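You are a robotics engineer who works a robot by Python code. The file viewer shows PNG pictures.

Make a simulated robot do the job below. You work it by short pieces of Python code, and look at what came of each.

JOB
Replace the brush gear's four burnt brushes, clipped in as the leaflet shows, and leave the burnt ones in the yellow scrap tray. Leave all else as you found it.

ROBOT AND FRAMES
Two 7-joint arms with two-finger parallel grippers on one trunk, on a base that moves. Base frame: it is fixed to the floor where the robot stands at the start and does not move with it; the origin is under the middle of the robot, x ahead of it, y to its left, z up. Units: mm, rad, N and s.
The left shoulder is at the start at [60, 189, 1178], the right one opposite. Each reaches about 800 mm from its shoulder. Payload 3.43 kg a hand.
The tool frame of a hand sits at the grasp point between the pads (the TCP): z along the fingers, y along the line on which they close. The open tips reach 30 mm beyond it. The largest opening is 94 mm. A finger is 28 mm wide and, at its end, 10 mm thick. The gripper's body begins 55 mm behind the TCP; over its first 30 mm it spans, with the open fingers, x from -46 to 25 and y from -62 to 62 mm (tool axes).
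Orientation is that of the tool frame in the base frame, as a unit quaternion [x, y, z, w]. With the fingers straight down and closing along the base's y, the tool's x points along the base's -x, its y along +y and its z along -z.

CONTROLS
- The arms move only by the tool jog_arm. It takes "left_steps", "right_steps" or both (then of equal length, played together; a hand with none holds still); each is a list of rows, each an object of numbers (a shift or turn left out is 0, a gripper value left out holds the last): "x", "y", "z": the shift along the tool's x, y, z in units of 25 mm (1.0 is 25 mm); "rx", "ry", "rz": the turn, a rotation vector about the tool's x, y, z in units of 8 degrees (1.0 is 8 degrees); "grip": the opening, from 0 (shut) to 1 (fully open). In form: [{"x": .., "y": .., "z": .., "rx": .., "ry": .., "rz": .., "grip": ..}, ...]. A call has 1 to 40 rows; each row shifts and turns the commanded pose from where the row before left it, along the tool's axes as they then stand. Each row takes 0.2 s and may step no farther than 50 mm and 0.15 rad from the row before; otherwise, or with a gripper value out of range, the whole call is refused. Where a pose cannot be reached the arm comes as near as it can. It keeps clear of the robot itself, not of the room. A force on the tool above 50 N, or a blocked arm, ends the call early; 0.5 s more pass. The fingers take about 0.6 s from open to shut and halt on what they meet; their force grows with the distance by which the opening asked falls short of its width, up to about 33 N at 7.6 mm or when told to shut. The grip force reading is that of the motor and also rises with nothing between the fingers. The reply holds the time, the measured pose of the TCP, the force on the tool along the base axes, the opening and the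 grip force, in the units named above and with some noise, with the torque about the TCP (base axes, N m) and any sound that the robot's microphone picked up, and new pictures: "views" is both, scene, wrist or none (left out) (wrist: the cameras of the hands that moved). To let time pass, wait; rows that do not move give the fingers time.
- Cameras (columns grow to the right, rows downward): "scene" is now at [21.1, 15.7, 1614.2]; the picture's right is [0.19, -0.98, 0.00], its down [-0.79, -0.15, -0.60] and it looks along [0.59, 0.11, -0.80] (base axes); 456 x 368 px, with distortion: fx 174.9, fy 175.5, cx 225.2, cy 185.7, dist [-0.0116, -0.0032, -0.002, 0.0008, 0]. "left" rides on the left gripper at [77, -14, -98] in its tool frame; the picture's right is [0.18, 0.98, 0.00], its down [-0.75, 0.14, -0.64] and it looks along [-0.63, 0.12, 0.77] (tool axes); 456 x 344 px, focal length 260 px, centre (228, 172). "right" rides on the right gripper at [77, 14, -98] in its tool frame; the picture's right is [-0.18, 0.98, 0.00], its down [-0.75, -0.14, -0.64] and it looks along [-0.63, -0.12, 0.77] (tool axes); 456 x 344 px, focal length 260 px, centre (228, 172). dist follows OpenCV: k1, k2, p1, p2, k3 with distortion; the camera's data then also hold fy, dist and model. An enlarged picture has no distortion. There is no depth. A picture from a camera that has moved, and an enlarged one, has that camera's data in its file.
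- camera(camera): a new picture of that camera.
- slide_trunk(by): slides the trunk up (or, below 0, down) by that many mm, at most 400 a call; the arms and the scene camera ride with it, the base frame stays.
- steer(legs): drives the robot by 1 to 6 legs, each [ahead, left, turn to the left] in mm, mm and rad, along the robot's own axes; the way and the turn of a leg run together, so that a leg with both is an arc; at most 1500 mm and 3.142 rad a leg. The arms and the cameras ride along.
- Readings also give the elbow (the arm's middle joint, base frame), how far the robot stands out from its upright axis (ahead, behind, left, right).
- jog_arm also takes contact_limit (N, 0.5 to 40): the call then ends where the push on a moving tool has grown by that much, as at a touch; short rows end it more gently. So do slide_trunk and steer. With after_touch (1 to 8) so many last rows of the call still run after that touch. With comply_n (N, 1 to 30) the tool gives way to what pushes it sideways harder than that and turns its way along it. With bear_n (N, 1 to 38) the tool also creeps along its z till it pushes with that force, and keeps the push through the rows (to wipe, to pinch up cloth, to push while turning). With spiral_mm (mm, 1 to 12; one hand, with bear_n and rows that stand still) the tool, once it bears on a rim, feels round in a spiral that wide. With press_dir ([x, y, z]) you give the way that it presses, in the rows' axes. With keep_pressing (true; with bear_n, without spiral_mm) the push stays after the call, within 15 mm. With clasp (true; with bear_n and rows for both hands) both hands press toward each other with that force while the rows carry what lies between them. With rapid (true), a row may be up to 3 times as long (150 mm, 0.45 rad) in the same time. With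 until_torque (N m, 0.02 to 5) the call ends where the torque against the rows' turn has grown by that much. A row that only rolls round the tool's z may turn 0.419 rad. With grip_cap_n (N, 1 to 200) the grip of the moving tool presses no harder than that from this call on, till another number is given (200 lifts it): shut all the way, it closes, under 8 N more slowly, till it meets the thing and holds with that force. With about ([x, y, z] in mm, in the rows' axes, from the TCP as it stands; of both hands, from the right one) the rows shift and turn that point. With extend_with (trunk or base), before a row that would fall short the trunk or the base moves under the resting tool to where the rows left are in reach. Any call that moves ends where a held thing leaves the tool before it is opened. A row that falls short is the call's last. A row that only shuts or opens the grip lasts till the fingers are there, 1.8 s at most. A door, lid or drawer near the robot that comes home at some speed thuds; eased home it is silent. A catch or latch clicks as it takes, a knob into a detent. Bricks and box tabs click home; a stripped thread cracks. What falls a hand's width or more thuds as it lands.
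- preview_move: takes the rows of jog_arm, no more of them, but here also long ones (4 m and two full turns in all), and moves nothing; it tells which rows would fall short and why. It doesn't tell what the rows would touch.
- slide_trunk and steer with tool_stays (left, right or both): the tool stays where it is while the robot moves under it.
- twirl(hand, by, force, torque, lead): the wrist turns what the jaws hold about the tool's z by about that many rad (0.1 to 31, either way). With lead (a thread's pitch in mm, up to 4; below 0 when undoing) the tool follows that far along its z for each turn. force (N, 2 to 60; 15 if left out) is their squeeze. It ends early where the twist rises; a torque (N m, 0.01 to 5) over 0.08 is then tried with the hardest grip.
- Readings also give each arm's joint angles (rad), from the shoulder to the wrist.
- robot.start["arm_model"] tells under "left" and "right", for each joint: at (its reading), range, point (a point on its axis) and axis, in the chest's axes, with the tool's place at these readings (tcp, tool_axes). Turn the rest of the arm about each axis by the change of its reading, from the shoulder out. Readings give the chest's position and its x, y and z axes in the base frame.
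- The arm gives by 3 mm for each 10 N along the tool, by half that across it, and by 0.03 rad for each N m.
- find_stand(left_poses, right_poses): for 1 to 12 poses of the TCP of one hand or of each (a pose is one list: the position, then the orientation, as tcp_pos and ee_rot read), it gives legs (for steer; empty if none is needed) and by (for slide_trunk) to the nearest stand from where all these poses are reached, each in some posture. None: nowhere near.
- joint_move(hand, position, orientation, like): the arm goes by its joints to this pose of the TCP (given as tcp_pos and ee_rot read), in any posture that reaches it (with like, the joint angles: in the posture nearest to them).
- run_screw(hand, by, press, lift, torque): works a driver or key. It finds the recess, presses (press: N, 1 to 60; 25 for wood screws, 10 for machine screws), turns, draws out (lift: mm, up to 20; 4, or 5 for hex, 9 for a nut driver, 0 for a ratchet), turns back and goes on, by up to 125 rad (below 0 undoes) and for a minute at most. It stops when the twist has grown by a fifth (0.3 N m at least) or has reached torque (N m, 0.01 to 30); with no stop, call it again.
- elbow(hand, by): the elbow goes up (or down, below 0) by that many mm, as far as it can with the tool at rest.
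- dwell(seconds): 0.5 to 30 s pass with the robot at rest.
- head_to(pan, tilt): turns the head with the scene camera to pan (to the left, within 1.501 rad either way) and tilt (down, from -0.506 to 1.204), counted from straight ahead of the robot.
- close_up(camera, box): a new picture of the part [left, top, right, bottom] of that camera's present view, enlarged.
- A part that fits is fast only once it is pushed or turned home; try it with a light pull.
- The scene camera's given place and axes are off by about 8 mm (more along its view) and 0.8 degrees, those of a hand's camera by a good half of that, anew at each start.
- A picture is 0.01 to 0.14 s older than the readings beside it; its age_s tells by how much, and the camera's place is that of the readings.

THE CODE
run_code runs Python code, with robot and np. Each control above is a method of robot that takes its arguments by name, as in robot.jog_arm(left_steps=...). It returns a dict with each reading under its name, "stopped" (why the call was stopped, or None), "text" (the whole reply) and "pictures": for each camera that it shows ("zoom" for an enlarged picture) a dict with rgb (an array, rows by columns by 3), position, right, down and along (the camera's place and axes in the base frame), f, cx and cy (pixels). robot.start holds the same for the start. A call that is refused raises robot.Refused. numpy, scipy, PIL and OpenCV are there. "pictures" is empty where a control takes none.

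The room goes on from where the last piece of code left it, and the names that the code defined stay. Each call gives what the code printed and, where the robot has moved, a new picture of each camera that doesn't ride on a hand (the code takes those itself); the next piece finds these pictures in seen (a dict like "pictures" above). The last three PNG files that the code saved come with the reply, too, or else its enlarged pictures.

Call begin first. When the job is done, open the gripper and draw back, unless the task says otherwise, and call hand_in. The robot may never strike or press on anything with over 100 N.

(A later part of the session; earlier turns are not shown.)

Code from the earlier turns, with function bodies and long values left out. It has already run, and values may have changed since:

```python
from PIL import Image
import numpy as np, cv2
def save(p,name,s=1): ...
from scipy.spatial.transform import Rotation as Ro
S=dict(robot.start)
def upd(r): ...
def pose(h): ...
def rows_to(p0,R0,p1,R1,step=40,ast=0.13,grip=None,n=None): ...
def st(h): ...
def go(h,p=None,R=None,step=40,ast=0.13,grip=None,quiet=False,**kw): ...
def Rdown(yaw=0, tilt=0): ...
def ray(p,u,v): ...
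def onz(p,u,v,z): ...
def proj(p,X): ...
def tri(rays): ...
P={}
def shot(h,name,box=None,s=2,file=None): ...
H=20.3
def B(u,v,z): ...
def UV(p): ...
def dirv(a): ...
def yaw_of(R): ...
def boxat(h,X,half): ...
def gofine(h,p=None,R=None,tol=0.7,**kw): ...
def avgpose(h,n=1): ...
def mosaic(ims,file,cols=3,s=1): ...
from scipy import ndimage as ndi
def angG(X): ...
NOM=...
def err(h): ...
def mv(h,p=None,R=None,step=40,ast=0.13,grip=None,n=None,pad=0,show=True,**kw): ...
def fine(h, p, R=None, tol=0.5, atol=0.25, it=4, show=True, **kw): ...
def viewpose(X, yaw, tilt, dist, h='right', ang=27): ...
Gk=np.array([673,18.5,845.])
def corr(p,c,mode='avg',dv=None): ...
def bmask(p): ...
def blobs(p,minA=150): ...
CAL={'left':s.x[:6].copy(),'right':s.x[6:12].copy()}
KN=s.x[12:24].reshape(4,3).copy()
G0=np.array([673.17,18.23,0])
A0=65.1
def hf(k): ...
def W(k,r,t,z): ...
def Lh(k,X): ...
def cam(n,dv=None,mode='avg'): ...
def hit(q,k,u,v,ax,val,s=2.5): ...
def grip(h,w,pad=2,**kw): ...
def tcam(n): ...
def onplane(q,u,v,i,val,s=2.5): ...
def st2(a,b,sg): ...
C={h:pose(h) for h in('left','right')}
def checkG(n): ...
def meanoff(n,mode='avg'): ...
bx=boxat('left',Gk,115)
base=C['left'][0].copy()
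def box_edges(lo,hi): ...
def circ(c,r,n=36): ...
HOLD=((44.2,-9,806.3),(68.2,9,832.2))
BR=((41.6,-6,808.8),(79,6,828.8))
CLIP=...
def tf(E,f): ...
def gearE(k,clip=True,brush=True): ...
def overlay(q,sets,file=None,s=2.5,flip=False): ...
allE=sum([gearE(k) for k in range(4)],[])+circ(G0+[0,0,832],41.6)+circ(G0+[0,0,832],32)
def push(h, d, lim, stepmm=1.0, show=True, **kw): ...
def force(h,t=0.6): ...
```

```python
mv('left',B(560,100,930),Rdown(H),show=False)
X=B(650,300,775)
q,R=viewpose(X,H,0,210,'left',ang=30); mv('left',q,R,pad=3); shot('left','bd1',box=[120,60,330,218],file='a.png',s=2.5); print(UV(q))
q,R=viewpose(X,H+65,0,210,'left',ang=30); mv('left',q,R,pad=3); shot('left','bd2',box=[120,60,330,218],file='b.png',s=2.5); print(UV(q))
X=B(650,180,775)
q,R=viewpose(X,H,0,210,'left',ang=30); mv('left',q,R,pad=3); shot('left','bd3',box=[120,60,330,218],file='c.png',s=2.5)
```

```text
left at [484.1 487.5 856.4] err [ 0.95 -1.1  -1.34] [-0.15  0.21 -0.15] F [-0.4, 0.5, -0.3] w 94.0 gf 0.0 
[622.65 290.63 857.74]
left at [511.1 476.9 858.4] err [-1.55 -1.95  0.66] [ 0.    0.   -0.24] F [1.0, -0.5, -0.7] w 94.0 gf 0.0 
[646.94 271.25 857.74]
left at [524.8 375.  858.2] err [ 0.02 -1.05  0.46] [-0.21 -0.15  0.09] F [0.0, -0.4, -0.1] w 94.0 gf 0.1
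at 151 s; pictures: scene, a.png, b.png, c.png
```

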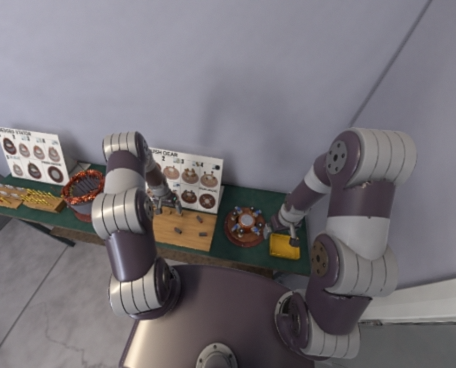

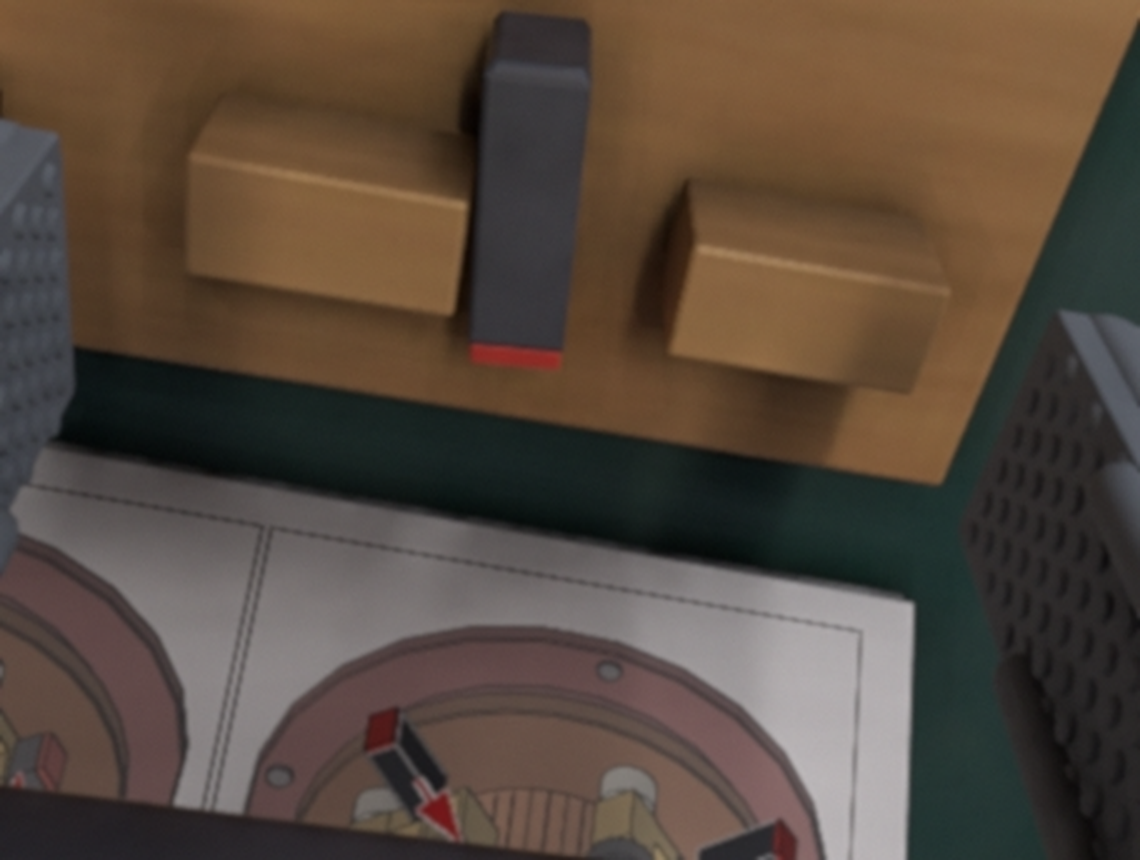

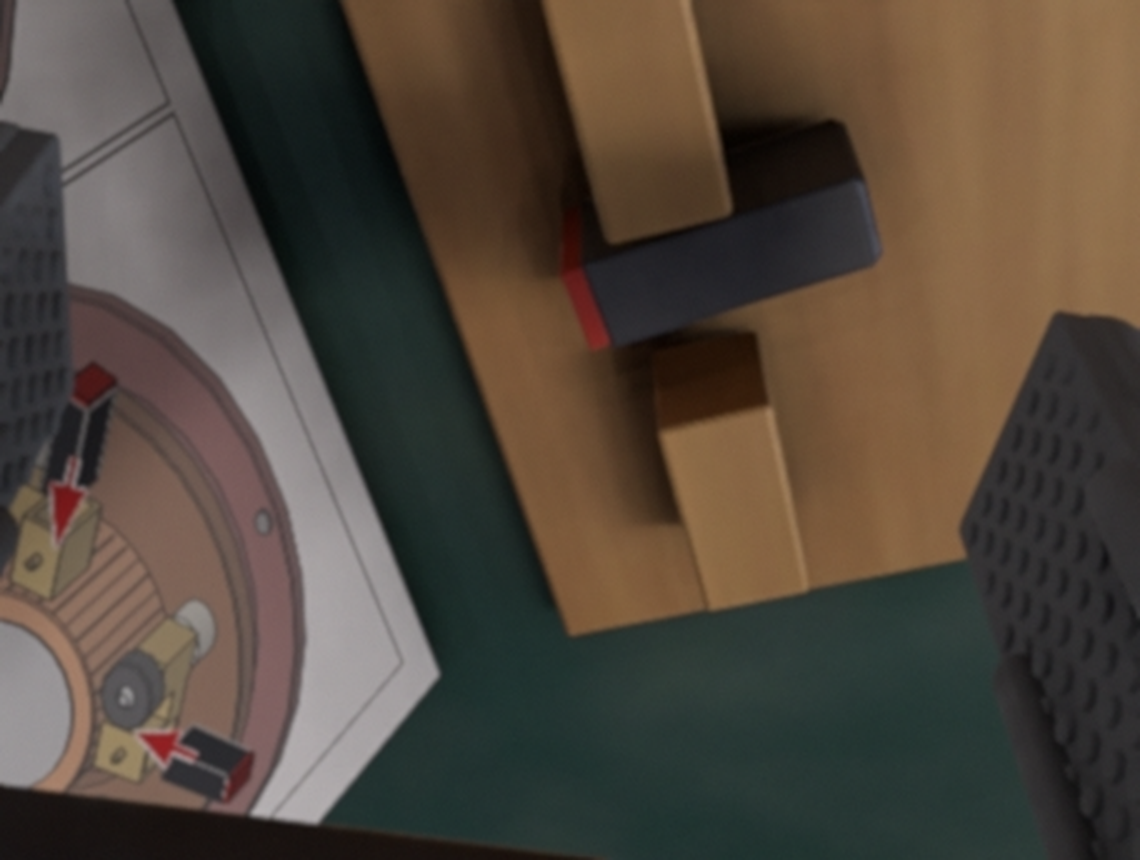

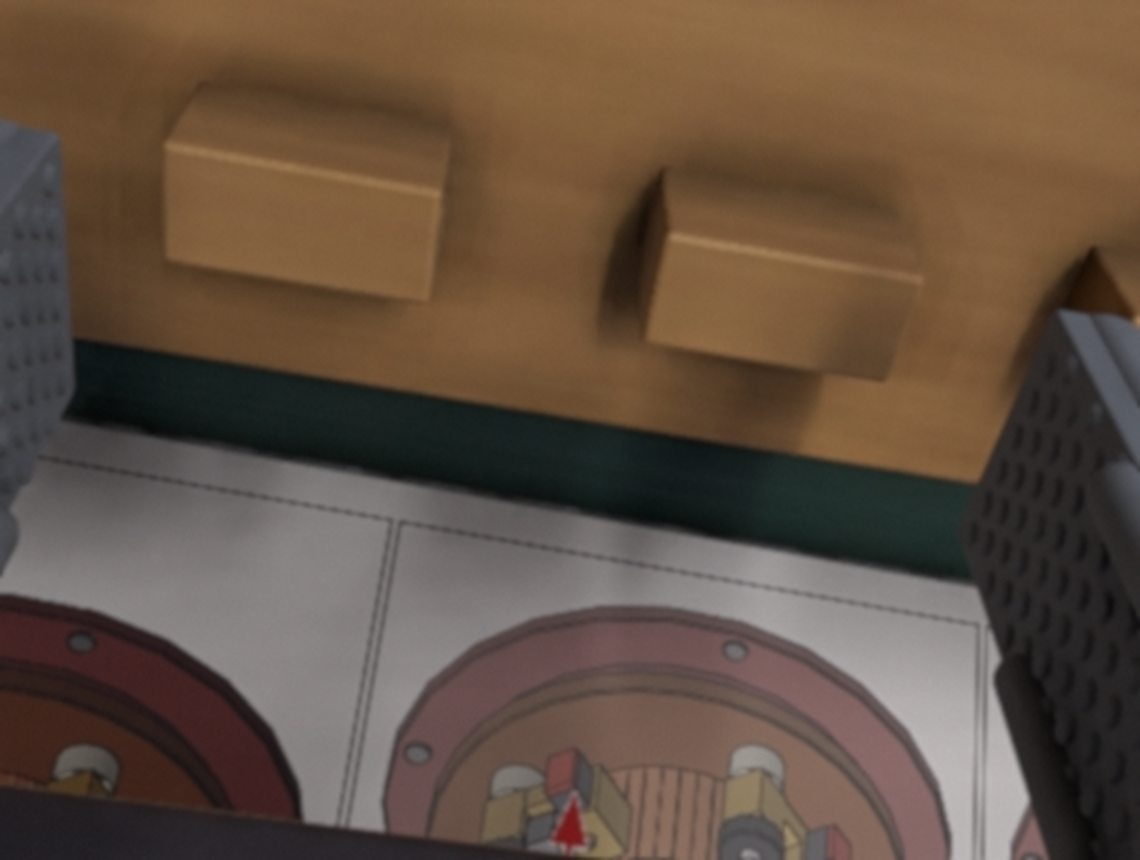

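```python
q1,q2,q3=cam('bd1'),cam('bd2'),cam('bd3')
def T2(qa,a,qb,b,s=2.5):
    X,e=tri([ray(qa,a[0]/s,a[1]/s),ray(qb,b[0]/s,b[1]/s)]); return UV(X),round(e[0],2)
for nm,a,b in [('board corner',(941,485),(569,636)),('leaflet corner',(914,602),(440,672)),('leaflet screw',(609,671),(263,521)),('R3 near-right(front,-v)',(697,246),(768,407)),('R3 back,-v',(671,354),(660,428)),('R3 front +v',(947,291),(808,591)),('R3 back +v',(908,391),(708,610)),('R3 foot',(690,181),(754,334)),
  ('R2 front +v',(467,203),(731,214)),('R2 back +v',(452,315),(611,244)),('brush red -v',(471,360),(562,268)),('brush red +v',(559,367),(593,349)),('brush front +v',(583,80),(872,263)),('brush front -v',(486,76),(852,182)),('leaf red',(381,728),(93,383))]:
    print(nm,T2(q1,a,q2,b))
zt=779
for q,pts in[(q1,[(191,153),(188,272),(467,203),(452,315)]),(q3,[(167,143),(168,261),(442,193),(428,300)]),(q3,[(669,236),(646,341),(921,278),(884,380)])]:
    print([UV(onz(q,u/2.5,v/2.5,zt)) for u,v in pts])
```

```text
board corner (array([668.39, 359.25, 768.11]), 0.13)
leaflet corner (array([694.47, 364.1 , 765.59]), 0.27)
leaflet screw (array([703.44, 311.35, 784.57]), 0.27)
R3 near-right(front,-v) (array([625.49, 307.32, 789.54]), 0.15)
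R3 back,-v (array([640.96, 307.3 , 789.43]), 0.49)
R3 front +v (array([625.14, 340.12, 790.87]), 0.05)
R3 back +v (array([640.59, 340.33, 790.39]), 0.15)
R3 foot (array([625.72, 307.52, 768.88]), 0.21)
R2 front +v (array([625.05, 278.02, 789.91]), 0.13)
R2 back +v (array([640.56, 278.08, 790.12]), 0.16)
brush red -v (array([648.06, 281.24, 787.41]), 0.45)
brush red +v (array([646.86, 293.3 , 787.96]), 0.15)
brush front +v (array([608.45, 289.71, 788.22]), 0.26)
brush front -v (array([609.7 , 278.21, 788.63]), 0.05)
leaf red (array([709.33, 276.03, 798.63]), 0.28)
[array([630.  , 242.18, 779.  ]), array([647.03, 241.87, 779.  ]), array([630.14, 277.99, 779.  ]), array([646.82, 278.07, 779.  ])]
[array([629.45, 118.77, 779.  ]), array([646.31, 118.8 , 779.  ]), array([629.53, 154.57, 779.  ]), array([645.48, 154.5 , 779.  ])]
[array([629.84, 185.39, 779.  ]), array([646.06, 185.71, 779.  ]), array([629.37, 220.75, 779.  ]), array([645.79, 220.89, 779.  ])]
at 151 s; pictures: none, as the robot has not moved
```

```python
zt=790
for q,pts in[(q1,[(191,153),(188,272),(467,203),(452,315)]),(q1,[(697,246),(671,354),(947,291),(908,391)]),(q3,[(167,143),(168,261),(442,193),(428,300)]),(q3,[(669,236),(646,341),(921,278),(884,380)])]:
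    a=np.array([UV(onz(q,u/2.5,v/2.5,zt)) for u,v in pts]); print(a[:,:2].ravel(),a.mean(0))
X=B(575,30,780)
q,R=viewpose(X,H,0,260,'left',ang=27); mv('left',q,R,pad=3); shot('left','bd4',box=[80,0,380,226],file='a.png',s=2.5); print(UV(q))
```

```text
[624.98 244.52 640.95 244.23 625.11 278.1  640.76 278.18] [632.95 261.26 790.  ]
[625.4  307.34 641.09 307.54 625.5  340.41 640.67 340.36] [633.16 323.91 790.  ]
[624.43 121.35 640.24 121.39 624.5  154.94 639.46 154.88] [632.16 138.14 790.  ]
[624.79 183.85 640.01 184.15 624.35 217.03 639.76 217.16] [632.23 200.55 790.  ]
left at [499.2 201.8 910.8] err [ 2.94  2.17 -1.42] [-0.09 -0.13  0.09] F [-0.3, 0.0, -0.3] w 94.0 gf 0.1 
[534.7   15.06 912.22]
at 153 s; pictures: scene, a.png
```

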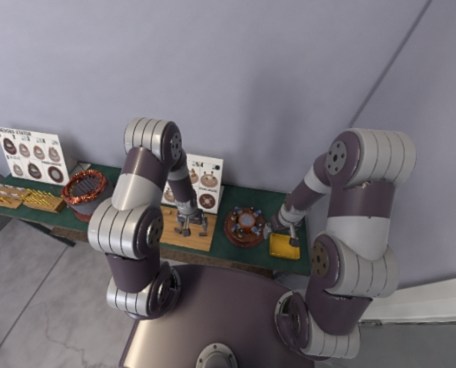

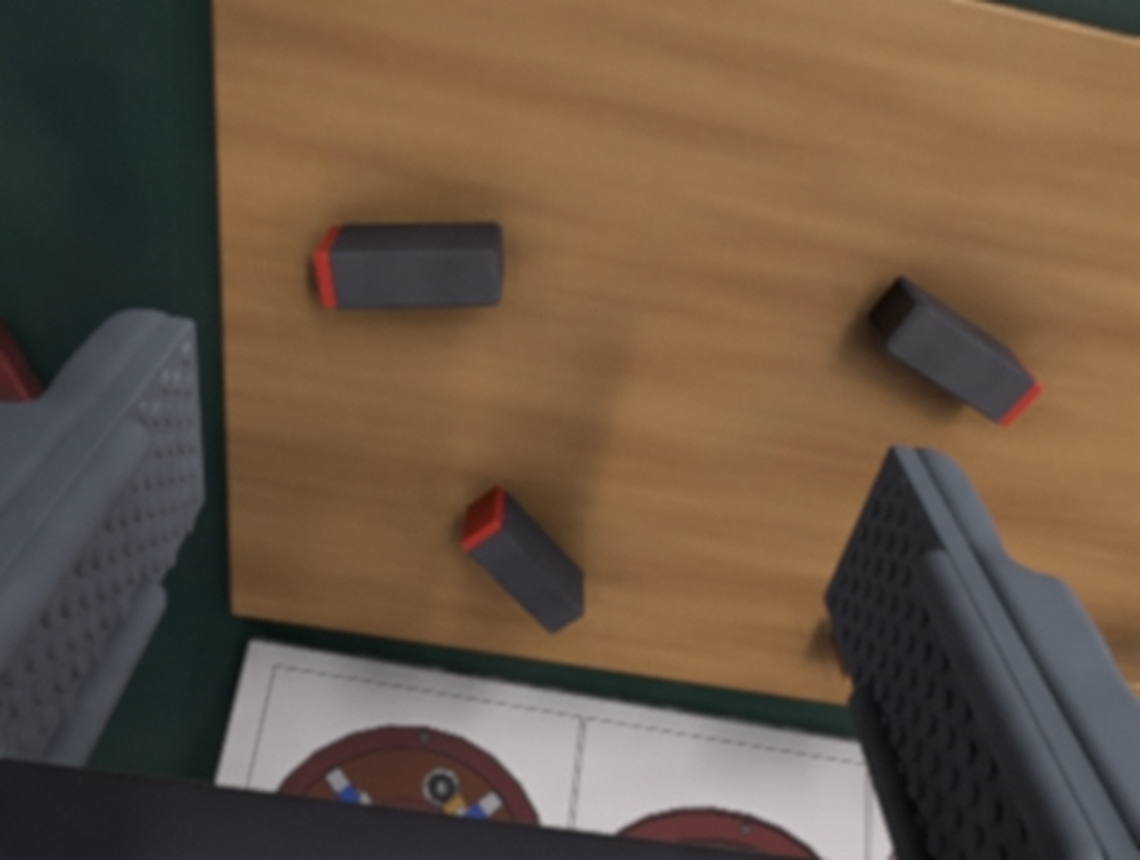

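```python
q=cam('bd4')
for nm,pts in [('A',[(314,254),(322,309),(503,252),(500,304)]),('B',[(462,545),(500,527),(553,632),(584,612)]),('C',[(1005,425),(1041,387),(885,345),(920,306)])]:
    a=np.array([UV(onz(q,u/2.5,v/2.5,788.3)) for u,v in pts]); red=a[:2].mean(0); blk=a[2:].mean(0); d=red-blk
    print(nm,'red',red,'blk',blk,'len',np.linalg.norm(d),'w',np.linalg.norm(a[0]-a[1]),np.linalg.norm(a[2]-a[3]),'yaw',H+np.degrees(np.arctan2(d[1],d[0])))
# wedged brush
red=np.array([647.5,287.3]);blk=np.array([608.5,283.9]); d=(red-blk)/np.linalg.norm(red-blk); yawD=H+np.degrees(np.arctan2(d[1],d[0])); print(yawD)
gp=blk+d*(-1.5)
grip('left',26)
mv('left',B(*gp,880),Rdown(yawD),show=False); mv('left',B(*gp,824),pad=3)
shot('left','g',box=[148,80,308,200])
def fingerE(w,h='left'):
    return box_edges((-14,w/2,-5),(14,w/2+10,30))+box_edges((-14,-w/2-10,-5),(14,-w/2,30))
overlay(tcam('g'),[(fingerE(S['left_grip_width']),(0,255,0))],'a.png');
```

```text
A red [551.54 -34.22 788.3 ] blk [543.12   5.7  788.3 ] len 40.79893868911912 w 12.150910658179239 11.475637914136168 yaw -57.78661514894871
B red [611.49  10.21 788.3 ] blk [635.77  38.58 788.3 ] len 37.34001113717884 w 11.907278649350328 11.461916276646019 yaw -110.26615241297448
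C red [549.79 133.26 788.3 ] blk [536.58  96.9  788.3 ] len 38.683016259515135 w 11.401877427661947 10.86370769877046 yaw 90.32530364087103
25.282419590375866
left at [470.7 476.7 824.5] err [-0.15 -0.04  0.5 ] [ 0.03 -0.11 -0.1 ] F [0.2, -1.1, 0.5] w 25.7 gf 0.0
at 158 s; pictures: scene, a.png
```

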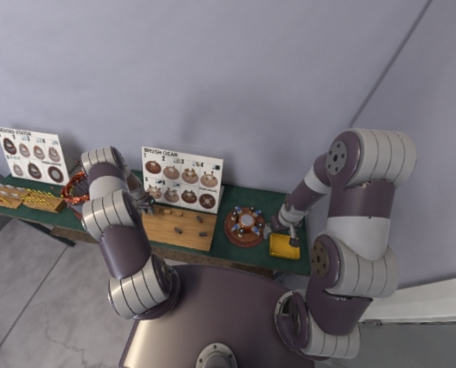

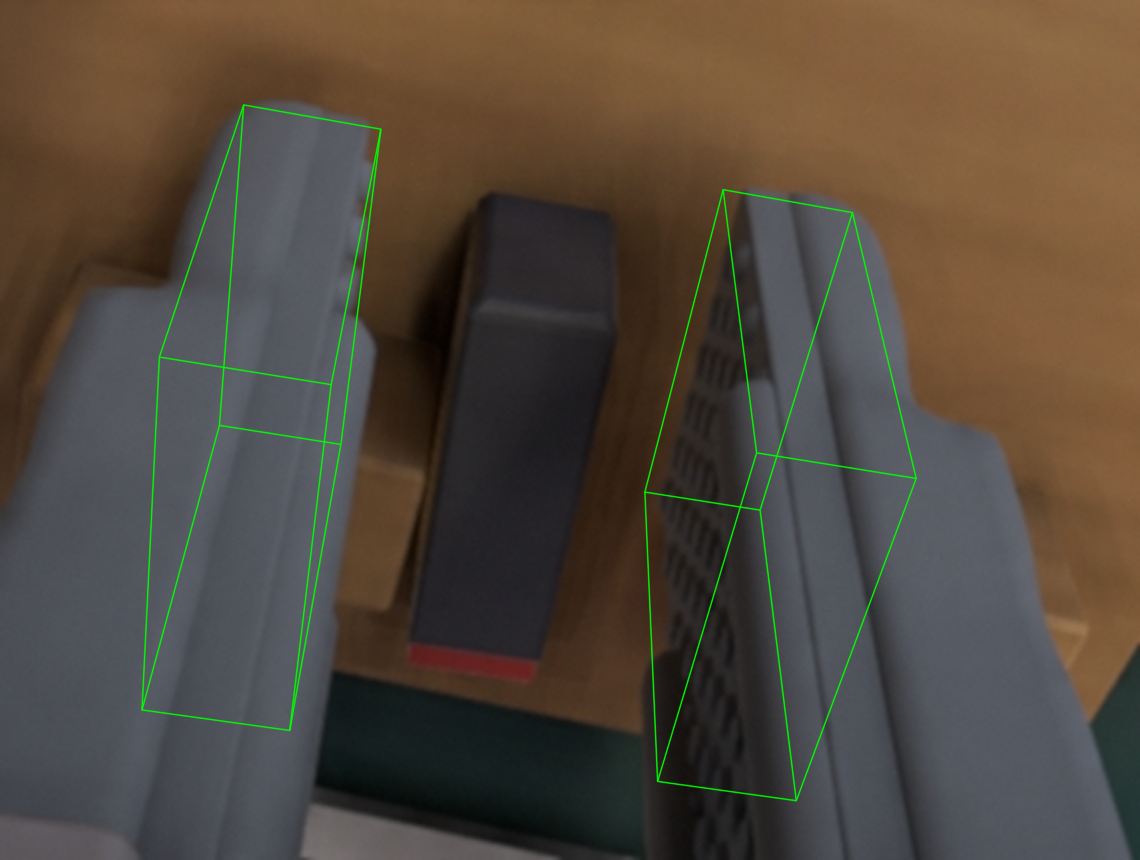

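```python
q=tcam('g')
for u,v in[(470,313),(614,332),(409,662),(535,682)]: print(onplane(q,u,v,2,36.2))
print('rest corner',onplane(q,423,473,2,34.5))
r=push('left',[0,0,-22],4,stepmm=1.5)
shot('left','g',box=[148,80,308,200],file='a.png');
```

```text
[-3.38 -3.92 36.2 ]
[-2.92  8.05 36.2 ]
[-41.74  -4.03  36.2 ]
[-41.97   8.2   36.2 ]
rest corner [-18.69  -5.66  34.5 ]
left push -> [471.  477.6 801.2] F [0.1, -0.1, 0.3] T [-0.01, 0.03, -0.01] w 25.7 []
at 162 s; pictures: scene, a.png
```

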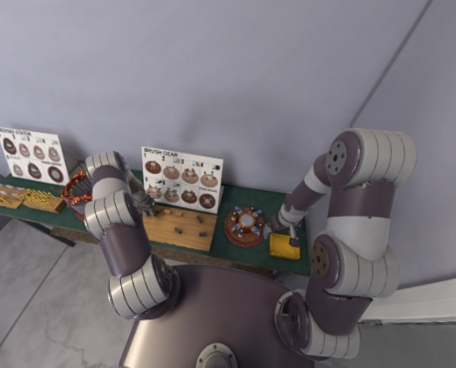

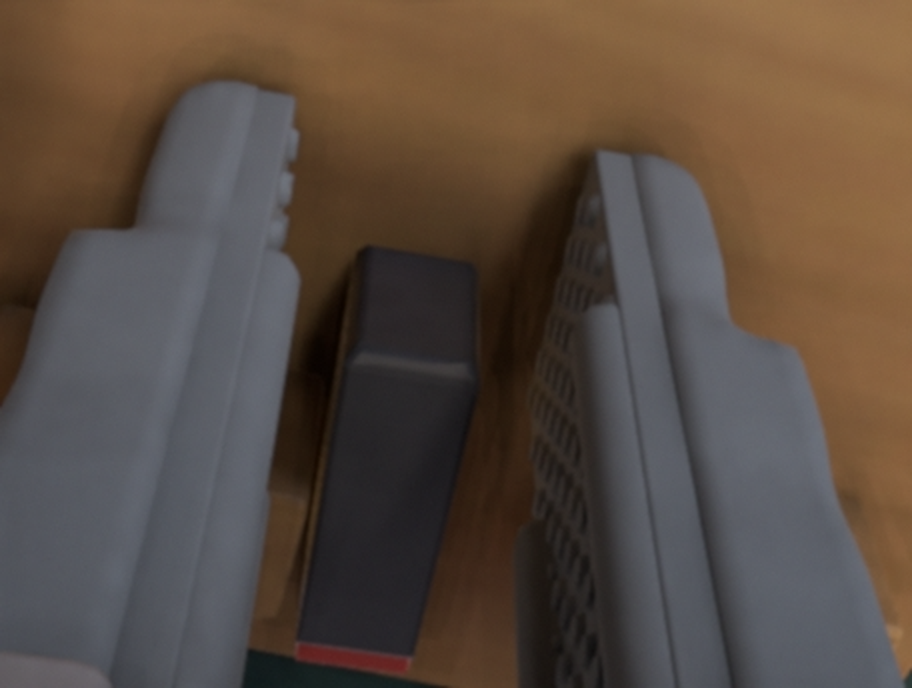

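```python
def tl(h,d): return C[h][1].apply(d)
push('left',tl('left',[-2,2,0]),4)
grip('left',0,pad=3); st('left')
push('left',[0,0,8],6); 
mv('left',C['left'][0]+[0,0,35],step=12,pad=2)
shot('left','g',box=[148,80,308,200],file='a.png');
```

```text
left push -> [473.6 477.8 802.6] F [-0.2, 0.2, 0.6] T [0.03, -0.01, 0.01] w 25.7 []
left p [473.6 477.8 802.2] z [ 0.  0. -1.] y [-0.43  0.9   0.  ] F [0.0, -0.5, -0.5] T [-0.01, -0.01, -0.01] w 11.3 gf 32.7 stop None
left push -> [473.  477.1 810.2] F [-0.2, 0.2, -0.5] T [0.0, -0.02, 0.02] w 11.3 []
left at [471.1 479.1 844.1] err [-0.71 -0.3  -0.9 ] [ 0.   0.  -0.1] F [0.3, -0.3, -1.0] w 11.3 gf 32.9
at 167 s; pictures: scene, a.png
```

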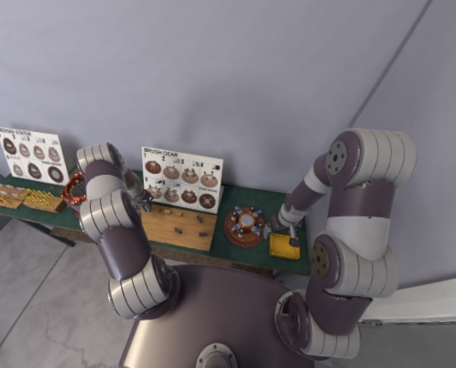

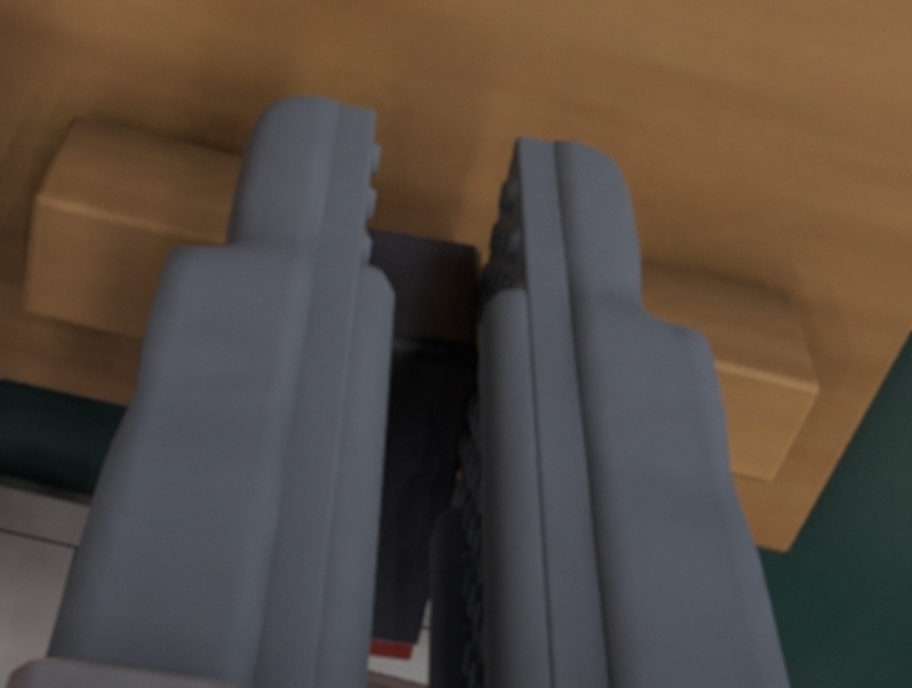

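```python
mv('left',B(578,80,850),Rdown(-70),step=25)
mv('left',B(578,80,810),pad=2)
r=push('left',[0,0,-11],2.5,stepmm=.5)
grip('left',20,pad=3); st('left')
mv('left',C['left'][0]+[0,0,30],step=10,show=False); grip('left',60); mv('left',C['left'][0]+[0,0,30],pad=2)
shot('left','g',file='a.png');
```

```text
left at [512.7 275.5 851. ] err [-1.64 -0.06  1.  ] [0.23 0.12 0.04] F [-0.4, 0.3, -0.4] w 11.3 gf 33.0 
left at [512.2 276.  808.9] err [-2.14  0.44 -1.1 ] [0.23 0.12 0.04] F [-0.7, 0.6, 0.0] w 11.3 gf 32.9 
left push -> [516.4 274.4 803.2] F [1.2, 0.1, 1.1] T [-0.03, -0.01, 0.04] w 11.3 ["stopped in row 18 (left hand): the force on the tool changed by as much as was asked; the commanded pose now lies on the row's line, as far along as the tool got"]
left p [516.3 274.4 803.4] z [-0.  0. -1.] y [ 0.94  0.34 -0.  ] F [-0.1, 0.0, -0.7] T [-0.01, 0.0, -0.02] w 20.2 gf 0.0 stop None
left at [516.1 274.6 863. ] err [-0.3  0.2 -0.2] [0.2  0.28 0.04] F [-0.4, -0.6, 0.1] w 60.3 gf 0.1
at 180 s; pictures: scene, a.png
```

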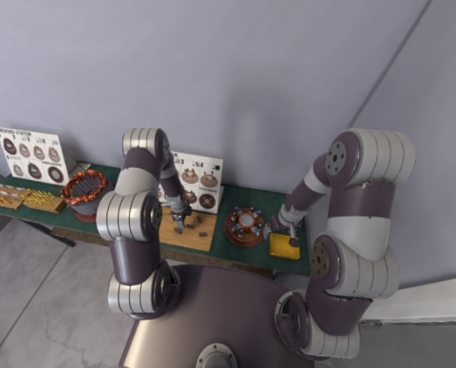

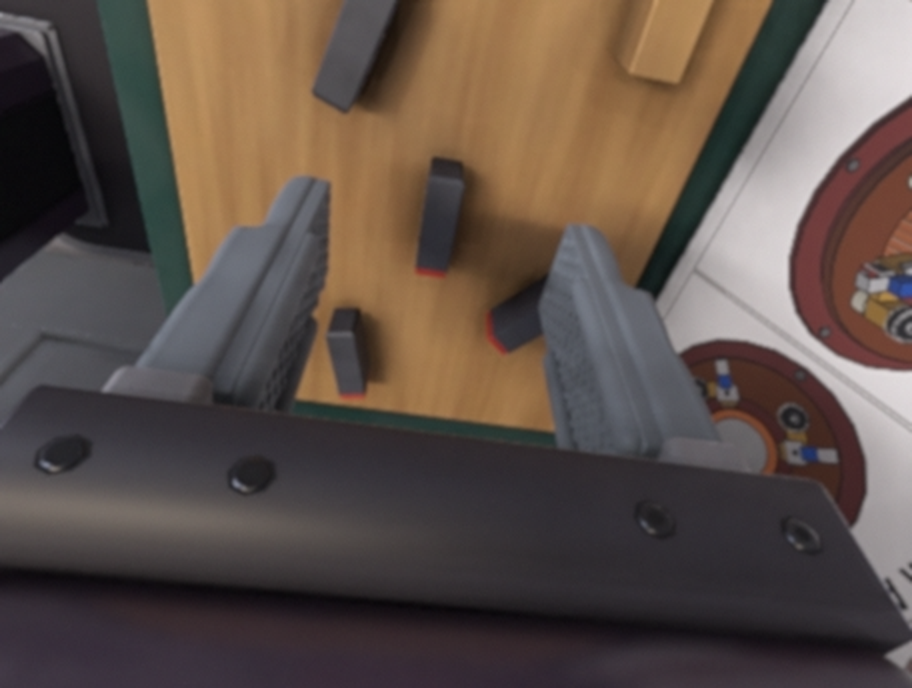

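```python
from scipy.optimize import minimize
def samples(E,ds=1.0):
    Xs=[];Ts=[]
    for a,b in E:
        L=np.linalg.norm(b-a); n=max(1,int(round(L/ds)))
        for s_ in (np.arange(n)+.5)/n:
            if L>6 and min(s_,1-s_)*L<.8: continue
            Xs.append(a+(b-a)*s_);Ts.append((b-a)/L)
    return np.array(Xs),np.array(Ts)
def occ_box(o,X,org,M,lo,hi,eps=.15):
    o=(o-org)@M; X=(X-org)@M; d=X-o; d[np.abs(d)<1e-9]=1e-9
    t1=(np.array(lo)+eps-o)/d;t2=(np.array(hi)-eps-o)/d
    a=np.minimum(t1,t2).max(1);b=np.maximum(t1,t2).min(1)
    return (a<b)&(a<1)&(b>0)
def occ_cyl(o,X,c,r,z0,z1,eps=.25):
    d=X-o; oc=(o-c)[:2]; A=(d[:,:2]**2).sum(1);Bq=d[:,:2]@oc;Cq=oc@oc-(r-eps)**2
    D=Bq**2-A*Cq; ok=D>0; sq=np.sqrt(np.maximum(D,0)); ta=(-Bq-sq)/A;tb=(-Bq+sq)/A
    t1=(z0+eps-o[2])/d[:,2];t2=(z1-eps-o[2])/d[:,2]
    a=np.maximum(ta,np.minimum(t1,t2));b=np.minimum(tb,np.maximum(t1,t2))
    return ok&(a<b)&(a<1)&(b>0)
def toolframe(q):
    # tool pose that goes with the calibrated camera q
    h=q['cam'];c=CAL[h];Mn=NOM[h][1].T;oc=NOM[h][0]+Mn@c[:3];Mc=Mn@Ro.from_rotvec(c[3:6]).as_matrix()
    M=np.array([q['right'],q['down'],q['along']]).T@np.linalg.inv(Mc)
    return q['position']-M@oc,M
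def occ_hand(q,X,w):
    org,M=toolframe(q);o=q['position'];m=np.zeros(len(X),bool)
    for sg in(1,-1):
        for lo,hi in[((-15,w/2-.3,-60),(15.5,w/2+12,31)),((-16,w/2-2.8,-60),(16.5,w/2+16.5,6))]:
            if sg<0: lo,hi=(lo[0],-hi[1],lo[2]),(hi[0],-lo[1],hi[2])
            m|=occ_box(o,X,org,M,lo,hi)
    m|=occ_box(o,X,org,M,(-46,-70,-90),(30,70,-53))
    return m
CLIPB=[((61.5,-6,834.2),(75,6,847.3)),((48.3,-11,832.3),(64.3,11,834.2)),((48.3,-11,825.7),(64.3,-9.9,832.3)),((48.3,9.9,825.7),(64.3,11,832.3)),((64.3,-6,832.4),(90.6,6,834.2)),((89,-6,819),(90.6,6,832.4))]
BR=((40,-6,808.8),(81.6,6,828.8))
ST={'clip':[1,1,1,1],'brush':[1,1,1,1]}
ZC=832.6
def gear_pts(q,w,extra=None):
    E=circ(G0+[0,0,ZC],29.9,72)+circ(G0+[0,0,ZC-.8],39.9,72)
    for k in range(4):
        e=box_edges(*HOLD)+circ((60,33,845.3),12.7,40)
        if ST['clip'][k]:
            for b in(CLIPB[0],CLIP[1],CLIP[2]): e+=box_edges(*b)
        E+=tf(e,lambda x:W(k,*x))
    X,T=samples(E); o=q['position']
    m=occ_cyl(o,X,G0,40,780,ZC-.8)|occ_hand(q,X,w)
    for k in range(4):
        bs=[HOLD,((51.5,24,807),(68.5,41.5,834)),((54,9,807),(68.2,24,818))]+(CLIPB if ST['clip'][k] else [])+([BR] if ST['brush'][k] else [])
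        for b in bs: m|=occ_box(o,X,G0,hf(k),*b)
        m|=occ_cyl(o,X,W(k,60,33,0),12.7,836,845.3)
    if extra:
        for org,M,b in extra: m|=occ_box(o,X,org,M,*b,eps=-1)
    return X[~m],T[~m]
def grads(q,sg):
    a=np.log(q['rgb'].astype(np.float32)+25); a=cv2.GaussianBlur(a,(0,0),sg)
    return cv2.Sobel(a,cv2.CV_32F,1,0,ksize=3)/8*sg,cv2.Sobel(a,cv2.CV_32F,0,1,ksize=3)/8*sg
def escore(q,g,X,T,sat=.08):
    u=proj(q,X); t=proj(q,X+T*.1)-u; t/=np.linalg.norm(t,axis=1,keepdims=True)+1e-9
    xy=[u[:,1]-.5,u[:,0]-.5]
    v=sum((ndi.map_coordinates(g[0][...,c],xy,order=1)*-t[:,1]+ndi.map_coordinates(g[1][...,c],xy,order=1)*t[:,0])**2 for c in range(3))
    return np.tanh(np.sqrt(v)/sat/2).mean()
def inimg(q,X,m=6):
    u=proj(q,X);h,w=q['rgb'].shape[:2];return (u[:,0]>m)&(u[:,1]>m)&(u[:,0]<w-m)&(u[:,1]<h-m)
def fit_shift(q,X,T,rng=3,zs=.8):
    k=inimg(q,X);X,T=X[k],T[k]
    g=grads(q,1.8);best=max(((escore(q,g,X+[a,b,0],T),a,b) for a in np.arange(-rng,rng+.1,.5) for b in np.arange(-rng,rng+.1,.5)))
    x=np.array([best[1],best[2],0.]); g=grads(q,1.2)
    s=minimize(lambda x:-escore(q,g,X+x,T)+.002*(x[2]/zs)**2,x,method='Nelder-Mead',options=dict(initial_simplex=x+np.r_[np.zeros((1,3)),np.eye(3)*.4],xatol=.02,fatol=1e-4))
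    return s.x,-s.fun,X+s.x
def dots(q,sets,file,s=2.5):
    im=cv2.resize(q['rgb'],None,fx=s,fy=s,interpolation=cv2.INTER_CUBIC)
    for X,col in sets:
        for u in proj(q,X)*s-.5: cv2.circle(im,(int(round(u[0])),int(round(u[1]))),1,col,-1)
    if file: Image.fromarray(im).save(file)
    return im
def locate(h,k,box,file=None,extra=None,s=2,name='loc'):
    shot(h,name,box=box); q=cam(name); X,T=gear_pts(q,S[h+'_grip_width'],extra)
    d,sc,Xf=fit_shift(q,X,T)
    q['position']=q['position']-d; org,M=toolframe(q)
    if file: dots(q,[(Xf-d,(0,255,0))],file,s)
    loc=Lh(k,org); print('  seen TCP (r,t,z)',loc,'reading',Lh(k,pose(h)[0]),'shift',d,'score %.2f'%sc,len(Xf),'yaw err %.2f'%((yaw_of(Ro.from_matrix(M))-A0-90*k+180)%360-180),'lean',np.degrees((M[:,2]@hf(k))[:2]))
    return loc,q
C['right']=pose('right'); mv('right',B(570,-430,980),Rdown(H))
grip('left',17.5)
k=2
mv('left',C['left'][0]+[0,0,50],show=False)
mv('left',W(k,70,-.5,915),Rdown(A0+90*k)); print(S['left_joint angles'])
mv('left',W(k,70,-.5,882),pad=2)
loc,q=locate('left',k,[108,0,348,181],'a.png',s=2.5)
```

```text
right at [ 679.3 -204.9  977.8] err [-4.48  0.64 -2.2 ] [-0.11 -0.02 -0.15] F [-0.1, -0.2, 0.0] w 94.2 gf 0.0 
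left at [640.8 -43.7 915.2] err [-2.44  1.35  0.2 ] [ 0.25  0.03 -0.01] F [0.3, -0.1, 0.4] w 17.5 gf 0.3 
[-0.719, 0.756, 0.309, 1.578, -0.01, 0.497, -1.628]
left at [640.9 -45.  881.4] err [-2.34  0.05 -0.6 ] [ 0.22 -0.13 -0.17] F [-0.5, 0.9, -0.6] w 17.5 gf 0.0 
  seen TCP (r,t,z) [ 73.09  -2.17 881.69] reading [ 70.94  -2.65 881.4 ] shift [-0.4   2.43  0.22] score 0.67 608 yaw err -0.11 lean [-0.22 -0.04]
at 188 s; pictures: scene, a.png
```

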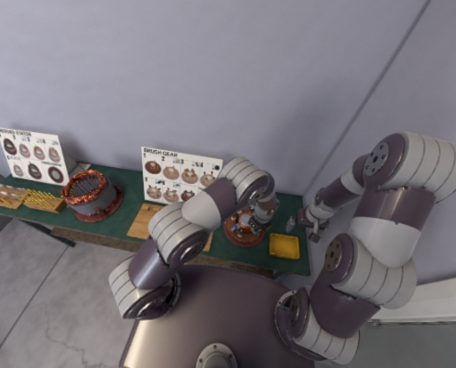

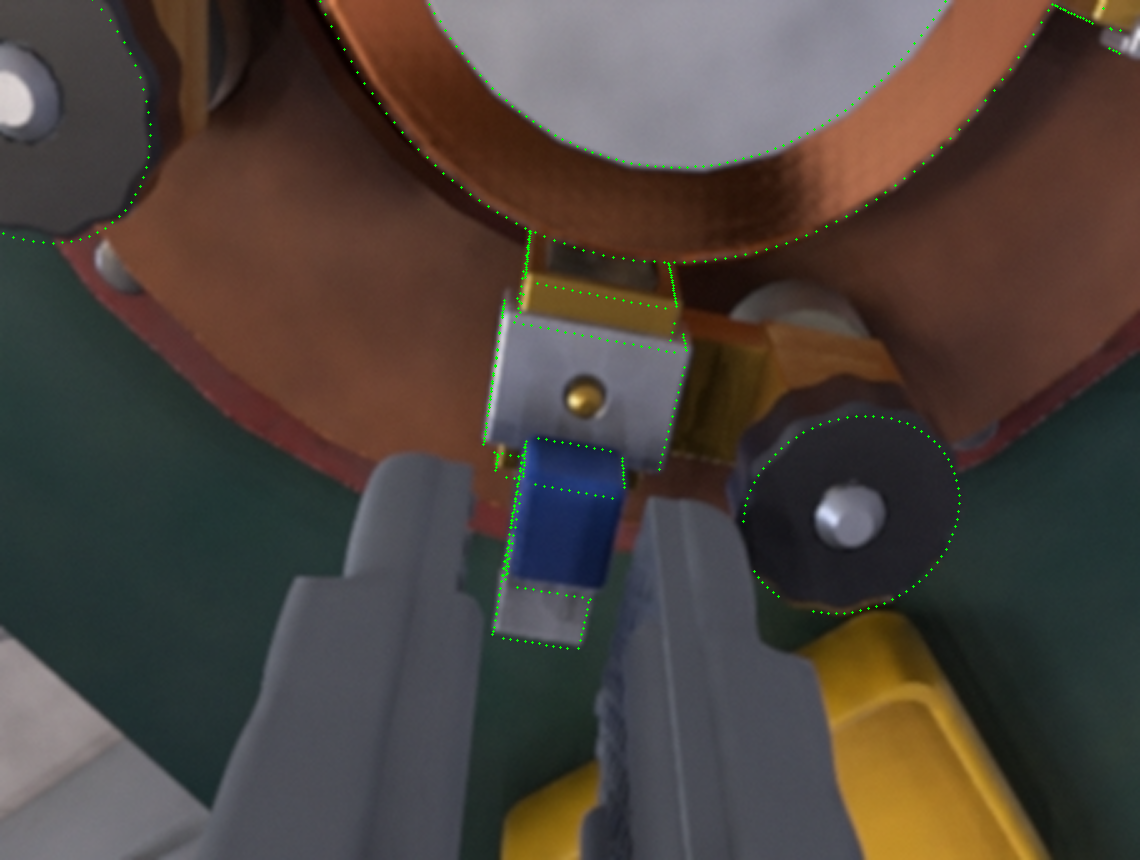

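```python
BX=[108,0,348,181]
def servo(h,k,tgt,tol=(.7,.45,.8),it=5,box=BX,file=None,extra=None,lim=4,gain=.9):
    for i in range(it):
        loc,q=locate(h,k,box,file,extra() if extra else None); e=np.array(tgt)-loc
        if (np.abs(e)<tol).all() or i==it-1: break
        e[np.abs(e)<np.array(tol)*.6]=0
        r=push(h,hf(k)@e*gain,lim,show=False)
        if r['stopped']: print('touch!',S[h+'_contact_force']); break
        upd(robot.dwell(seconds=.5))
    return loc
servo('left',k,(70,-.6,881))
push('left',[0,0,-14],4); upd(robot.dwell(seconds=.5))
loc=servo('left',k,(70,-.2,866.5),file='a.png')
```

```text
seen TCP (r,t,z) [ 73.1   -2.16 881.67] reading [ 70.94  -2.65 881.4 ] shift [-0.4   2.45  0.23] score 0.67 608 yaw err -0.11 lean [-0.22 -0.04]
  seen TCP (r,t,z) [ 69.71  -0.98 880.81] reading [ 67.13  -1.33 880.9 ] shift [-0.3   1.66  0.22] score 0.68 619 yaw err -0.01 lean [-0.2  -0.07]
left push -> [643.7 -42.4 865.9] F [0.5, 0.0, -0.2] T [-0.04, 0.02, 0.01] w 17.5 []
  seen TCP (r,t,z) [ 68.94  -2.31 867.07] reading [ 66.83  -0.92 866.  ] shift [ 0.38  0.71 -0.41] score 0.67 559 yaw err -0.13 lean [-0.23 -0.12]
  seen TCP (r,t,z) [ 70.96  -0.59 865.14] reading [ 70.62  -1.25 864.5 ] shift [-0.29  0.74 -0.26] score 0.66 543 yaw err -0.07 lean [-0.22 -0.14]
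  seen TCP (r,t,z) [ 70.22  -0.3  866.58] reading [ 68.22  -0.6  866.8 ] shift [0.78 1.48 0.33] score 0.64 487 yaw err 0.00 lean [-0.24 -0.08]
at 196 s; pictures: scene, a.png
```

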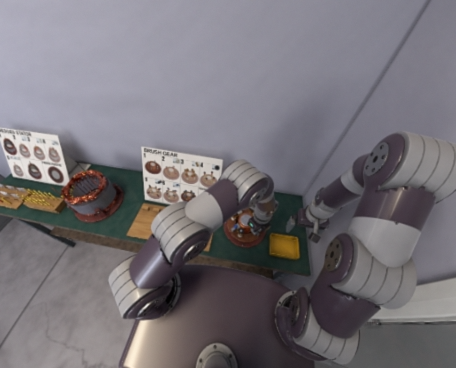

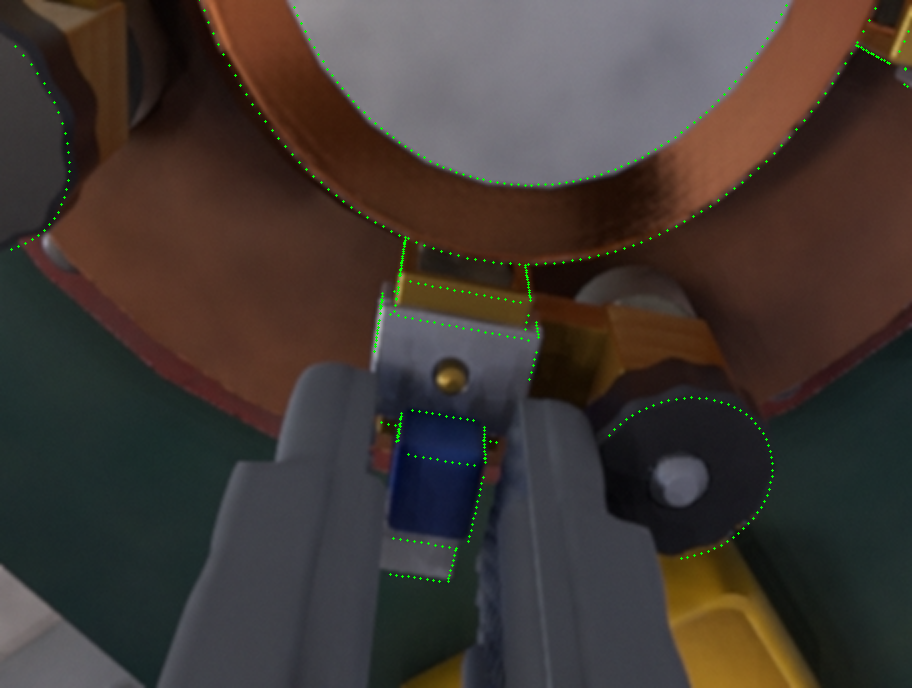

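```python
def extras(r): return [l for l in r['text'].split('\n') if not any(l.startswith(k) for k in('t:','left_','right_','trunk travel','robot x','stands out','chest','head pan','left joints allow','right joints allow'))]
r=grip('left',0,pad=3); st('left'); print(extras(r))
REF={}
loc,q=locate('left',k,BX,'a.png',name='c2seat'); REF[k]=loc
shot('left','c2seatz',box=[178,60,278,135],file='b.png')
for i in range(6):
    r=push('left',[0,0,1.5],20,stepmm=.5); print('    ',force('left'),pose('left')[0])
    if r['stopped']: break
shot('left','g',box=[178,60,278,135],file='c.png');
```

```text
left p [644.2 -43.7 867. ] z [-0.  0. -1.] y [ 0.91 -0.42 -0.  ] F [-0.7, 1.5, -0.4] T [-0.03, 0.0, 0.05] w 10.9 gf 32.6 stop None
[]
  seen TCP (r,t,z) [ 70.44   0.04 866.56] reading [ 68.37  -0.2  867.  ] shift [0.85 1.49 0.55] score 0.65 430 yaw err 0.02 lean [-0.24 -0.11]
left push -> [644.2 -43.7 867. ] F [0.9, 1.1, 0.1] T [-0.02, 0.0, 0.03] w 10.9 []
     [0.4 0.5 0.6] [644.2 -43.7 867. ]
left push -> [644.9 -44.9 868.8] F [-1.9, -0.6, -0.1] T [-0.03, 0.06, 0.01] w 10.9 ['heard: pop']
     [-2.  -1.4  1.1] [645.  -44.8 868.7]
left push -> [645.6 -43.9 871.6] F [-1.8, -0.3, 0.3] T [-0.01, 0.06, 0.02] w 10.9 []
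     [-2.  -1.  -0.1] [645.6 -43.8 871.7]
left push -> [644.9 -43.6 873.2] F [-0.1, -0.4, -0.7] T [-0.03, 0.01, -0.02] w 10.9 []
     [0.3 0.5 0.9] [644.6 -43.8 873.4]
left push -> [644.9 -44.7 874.5] F [0.5, -0.3, 0.1] T [0.03, 0.03, -0.01] w 10.9 []
     [-1.  -0.8  0. ] [644.9 -44.7 874.5]
left push -> [645.2 -44.2 875.3] F [-0.5, -0.3, 0.0] T [0.03, 0.03, 0.01] w 10.9 []
     [ 0.2  0.4 -0.3] [645.3 -44.3 875.3]
at 206 s; pictures: scene, a.png, b.png, c.png
```

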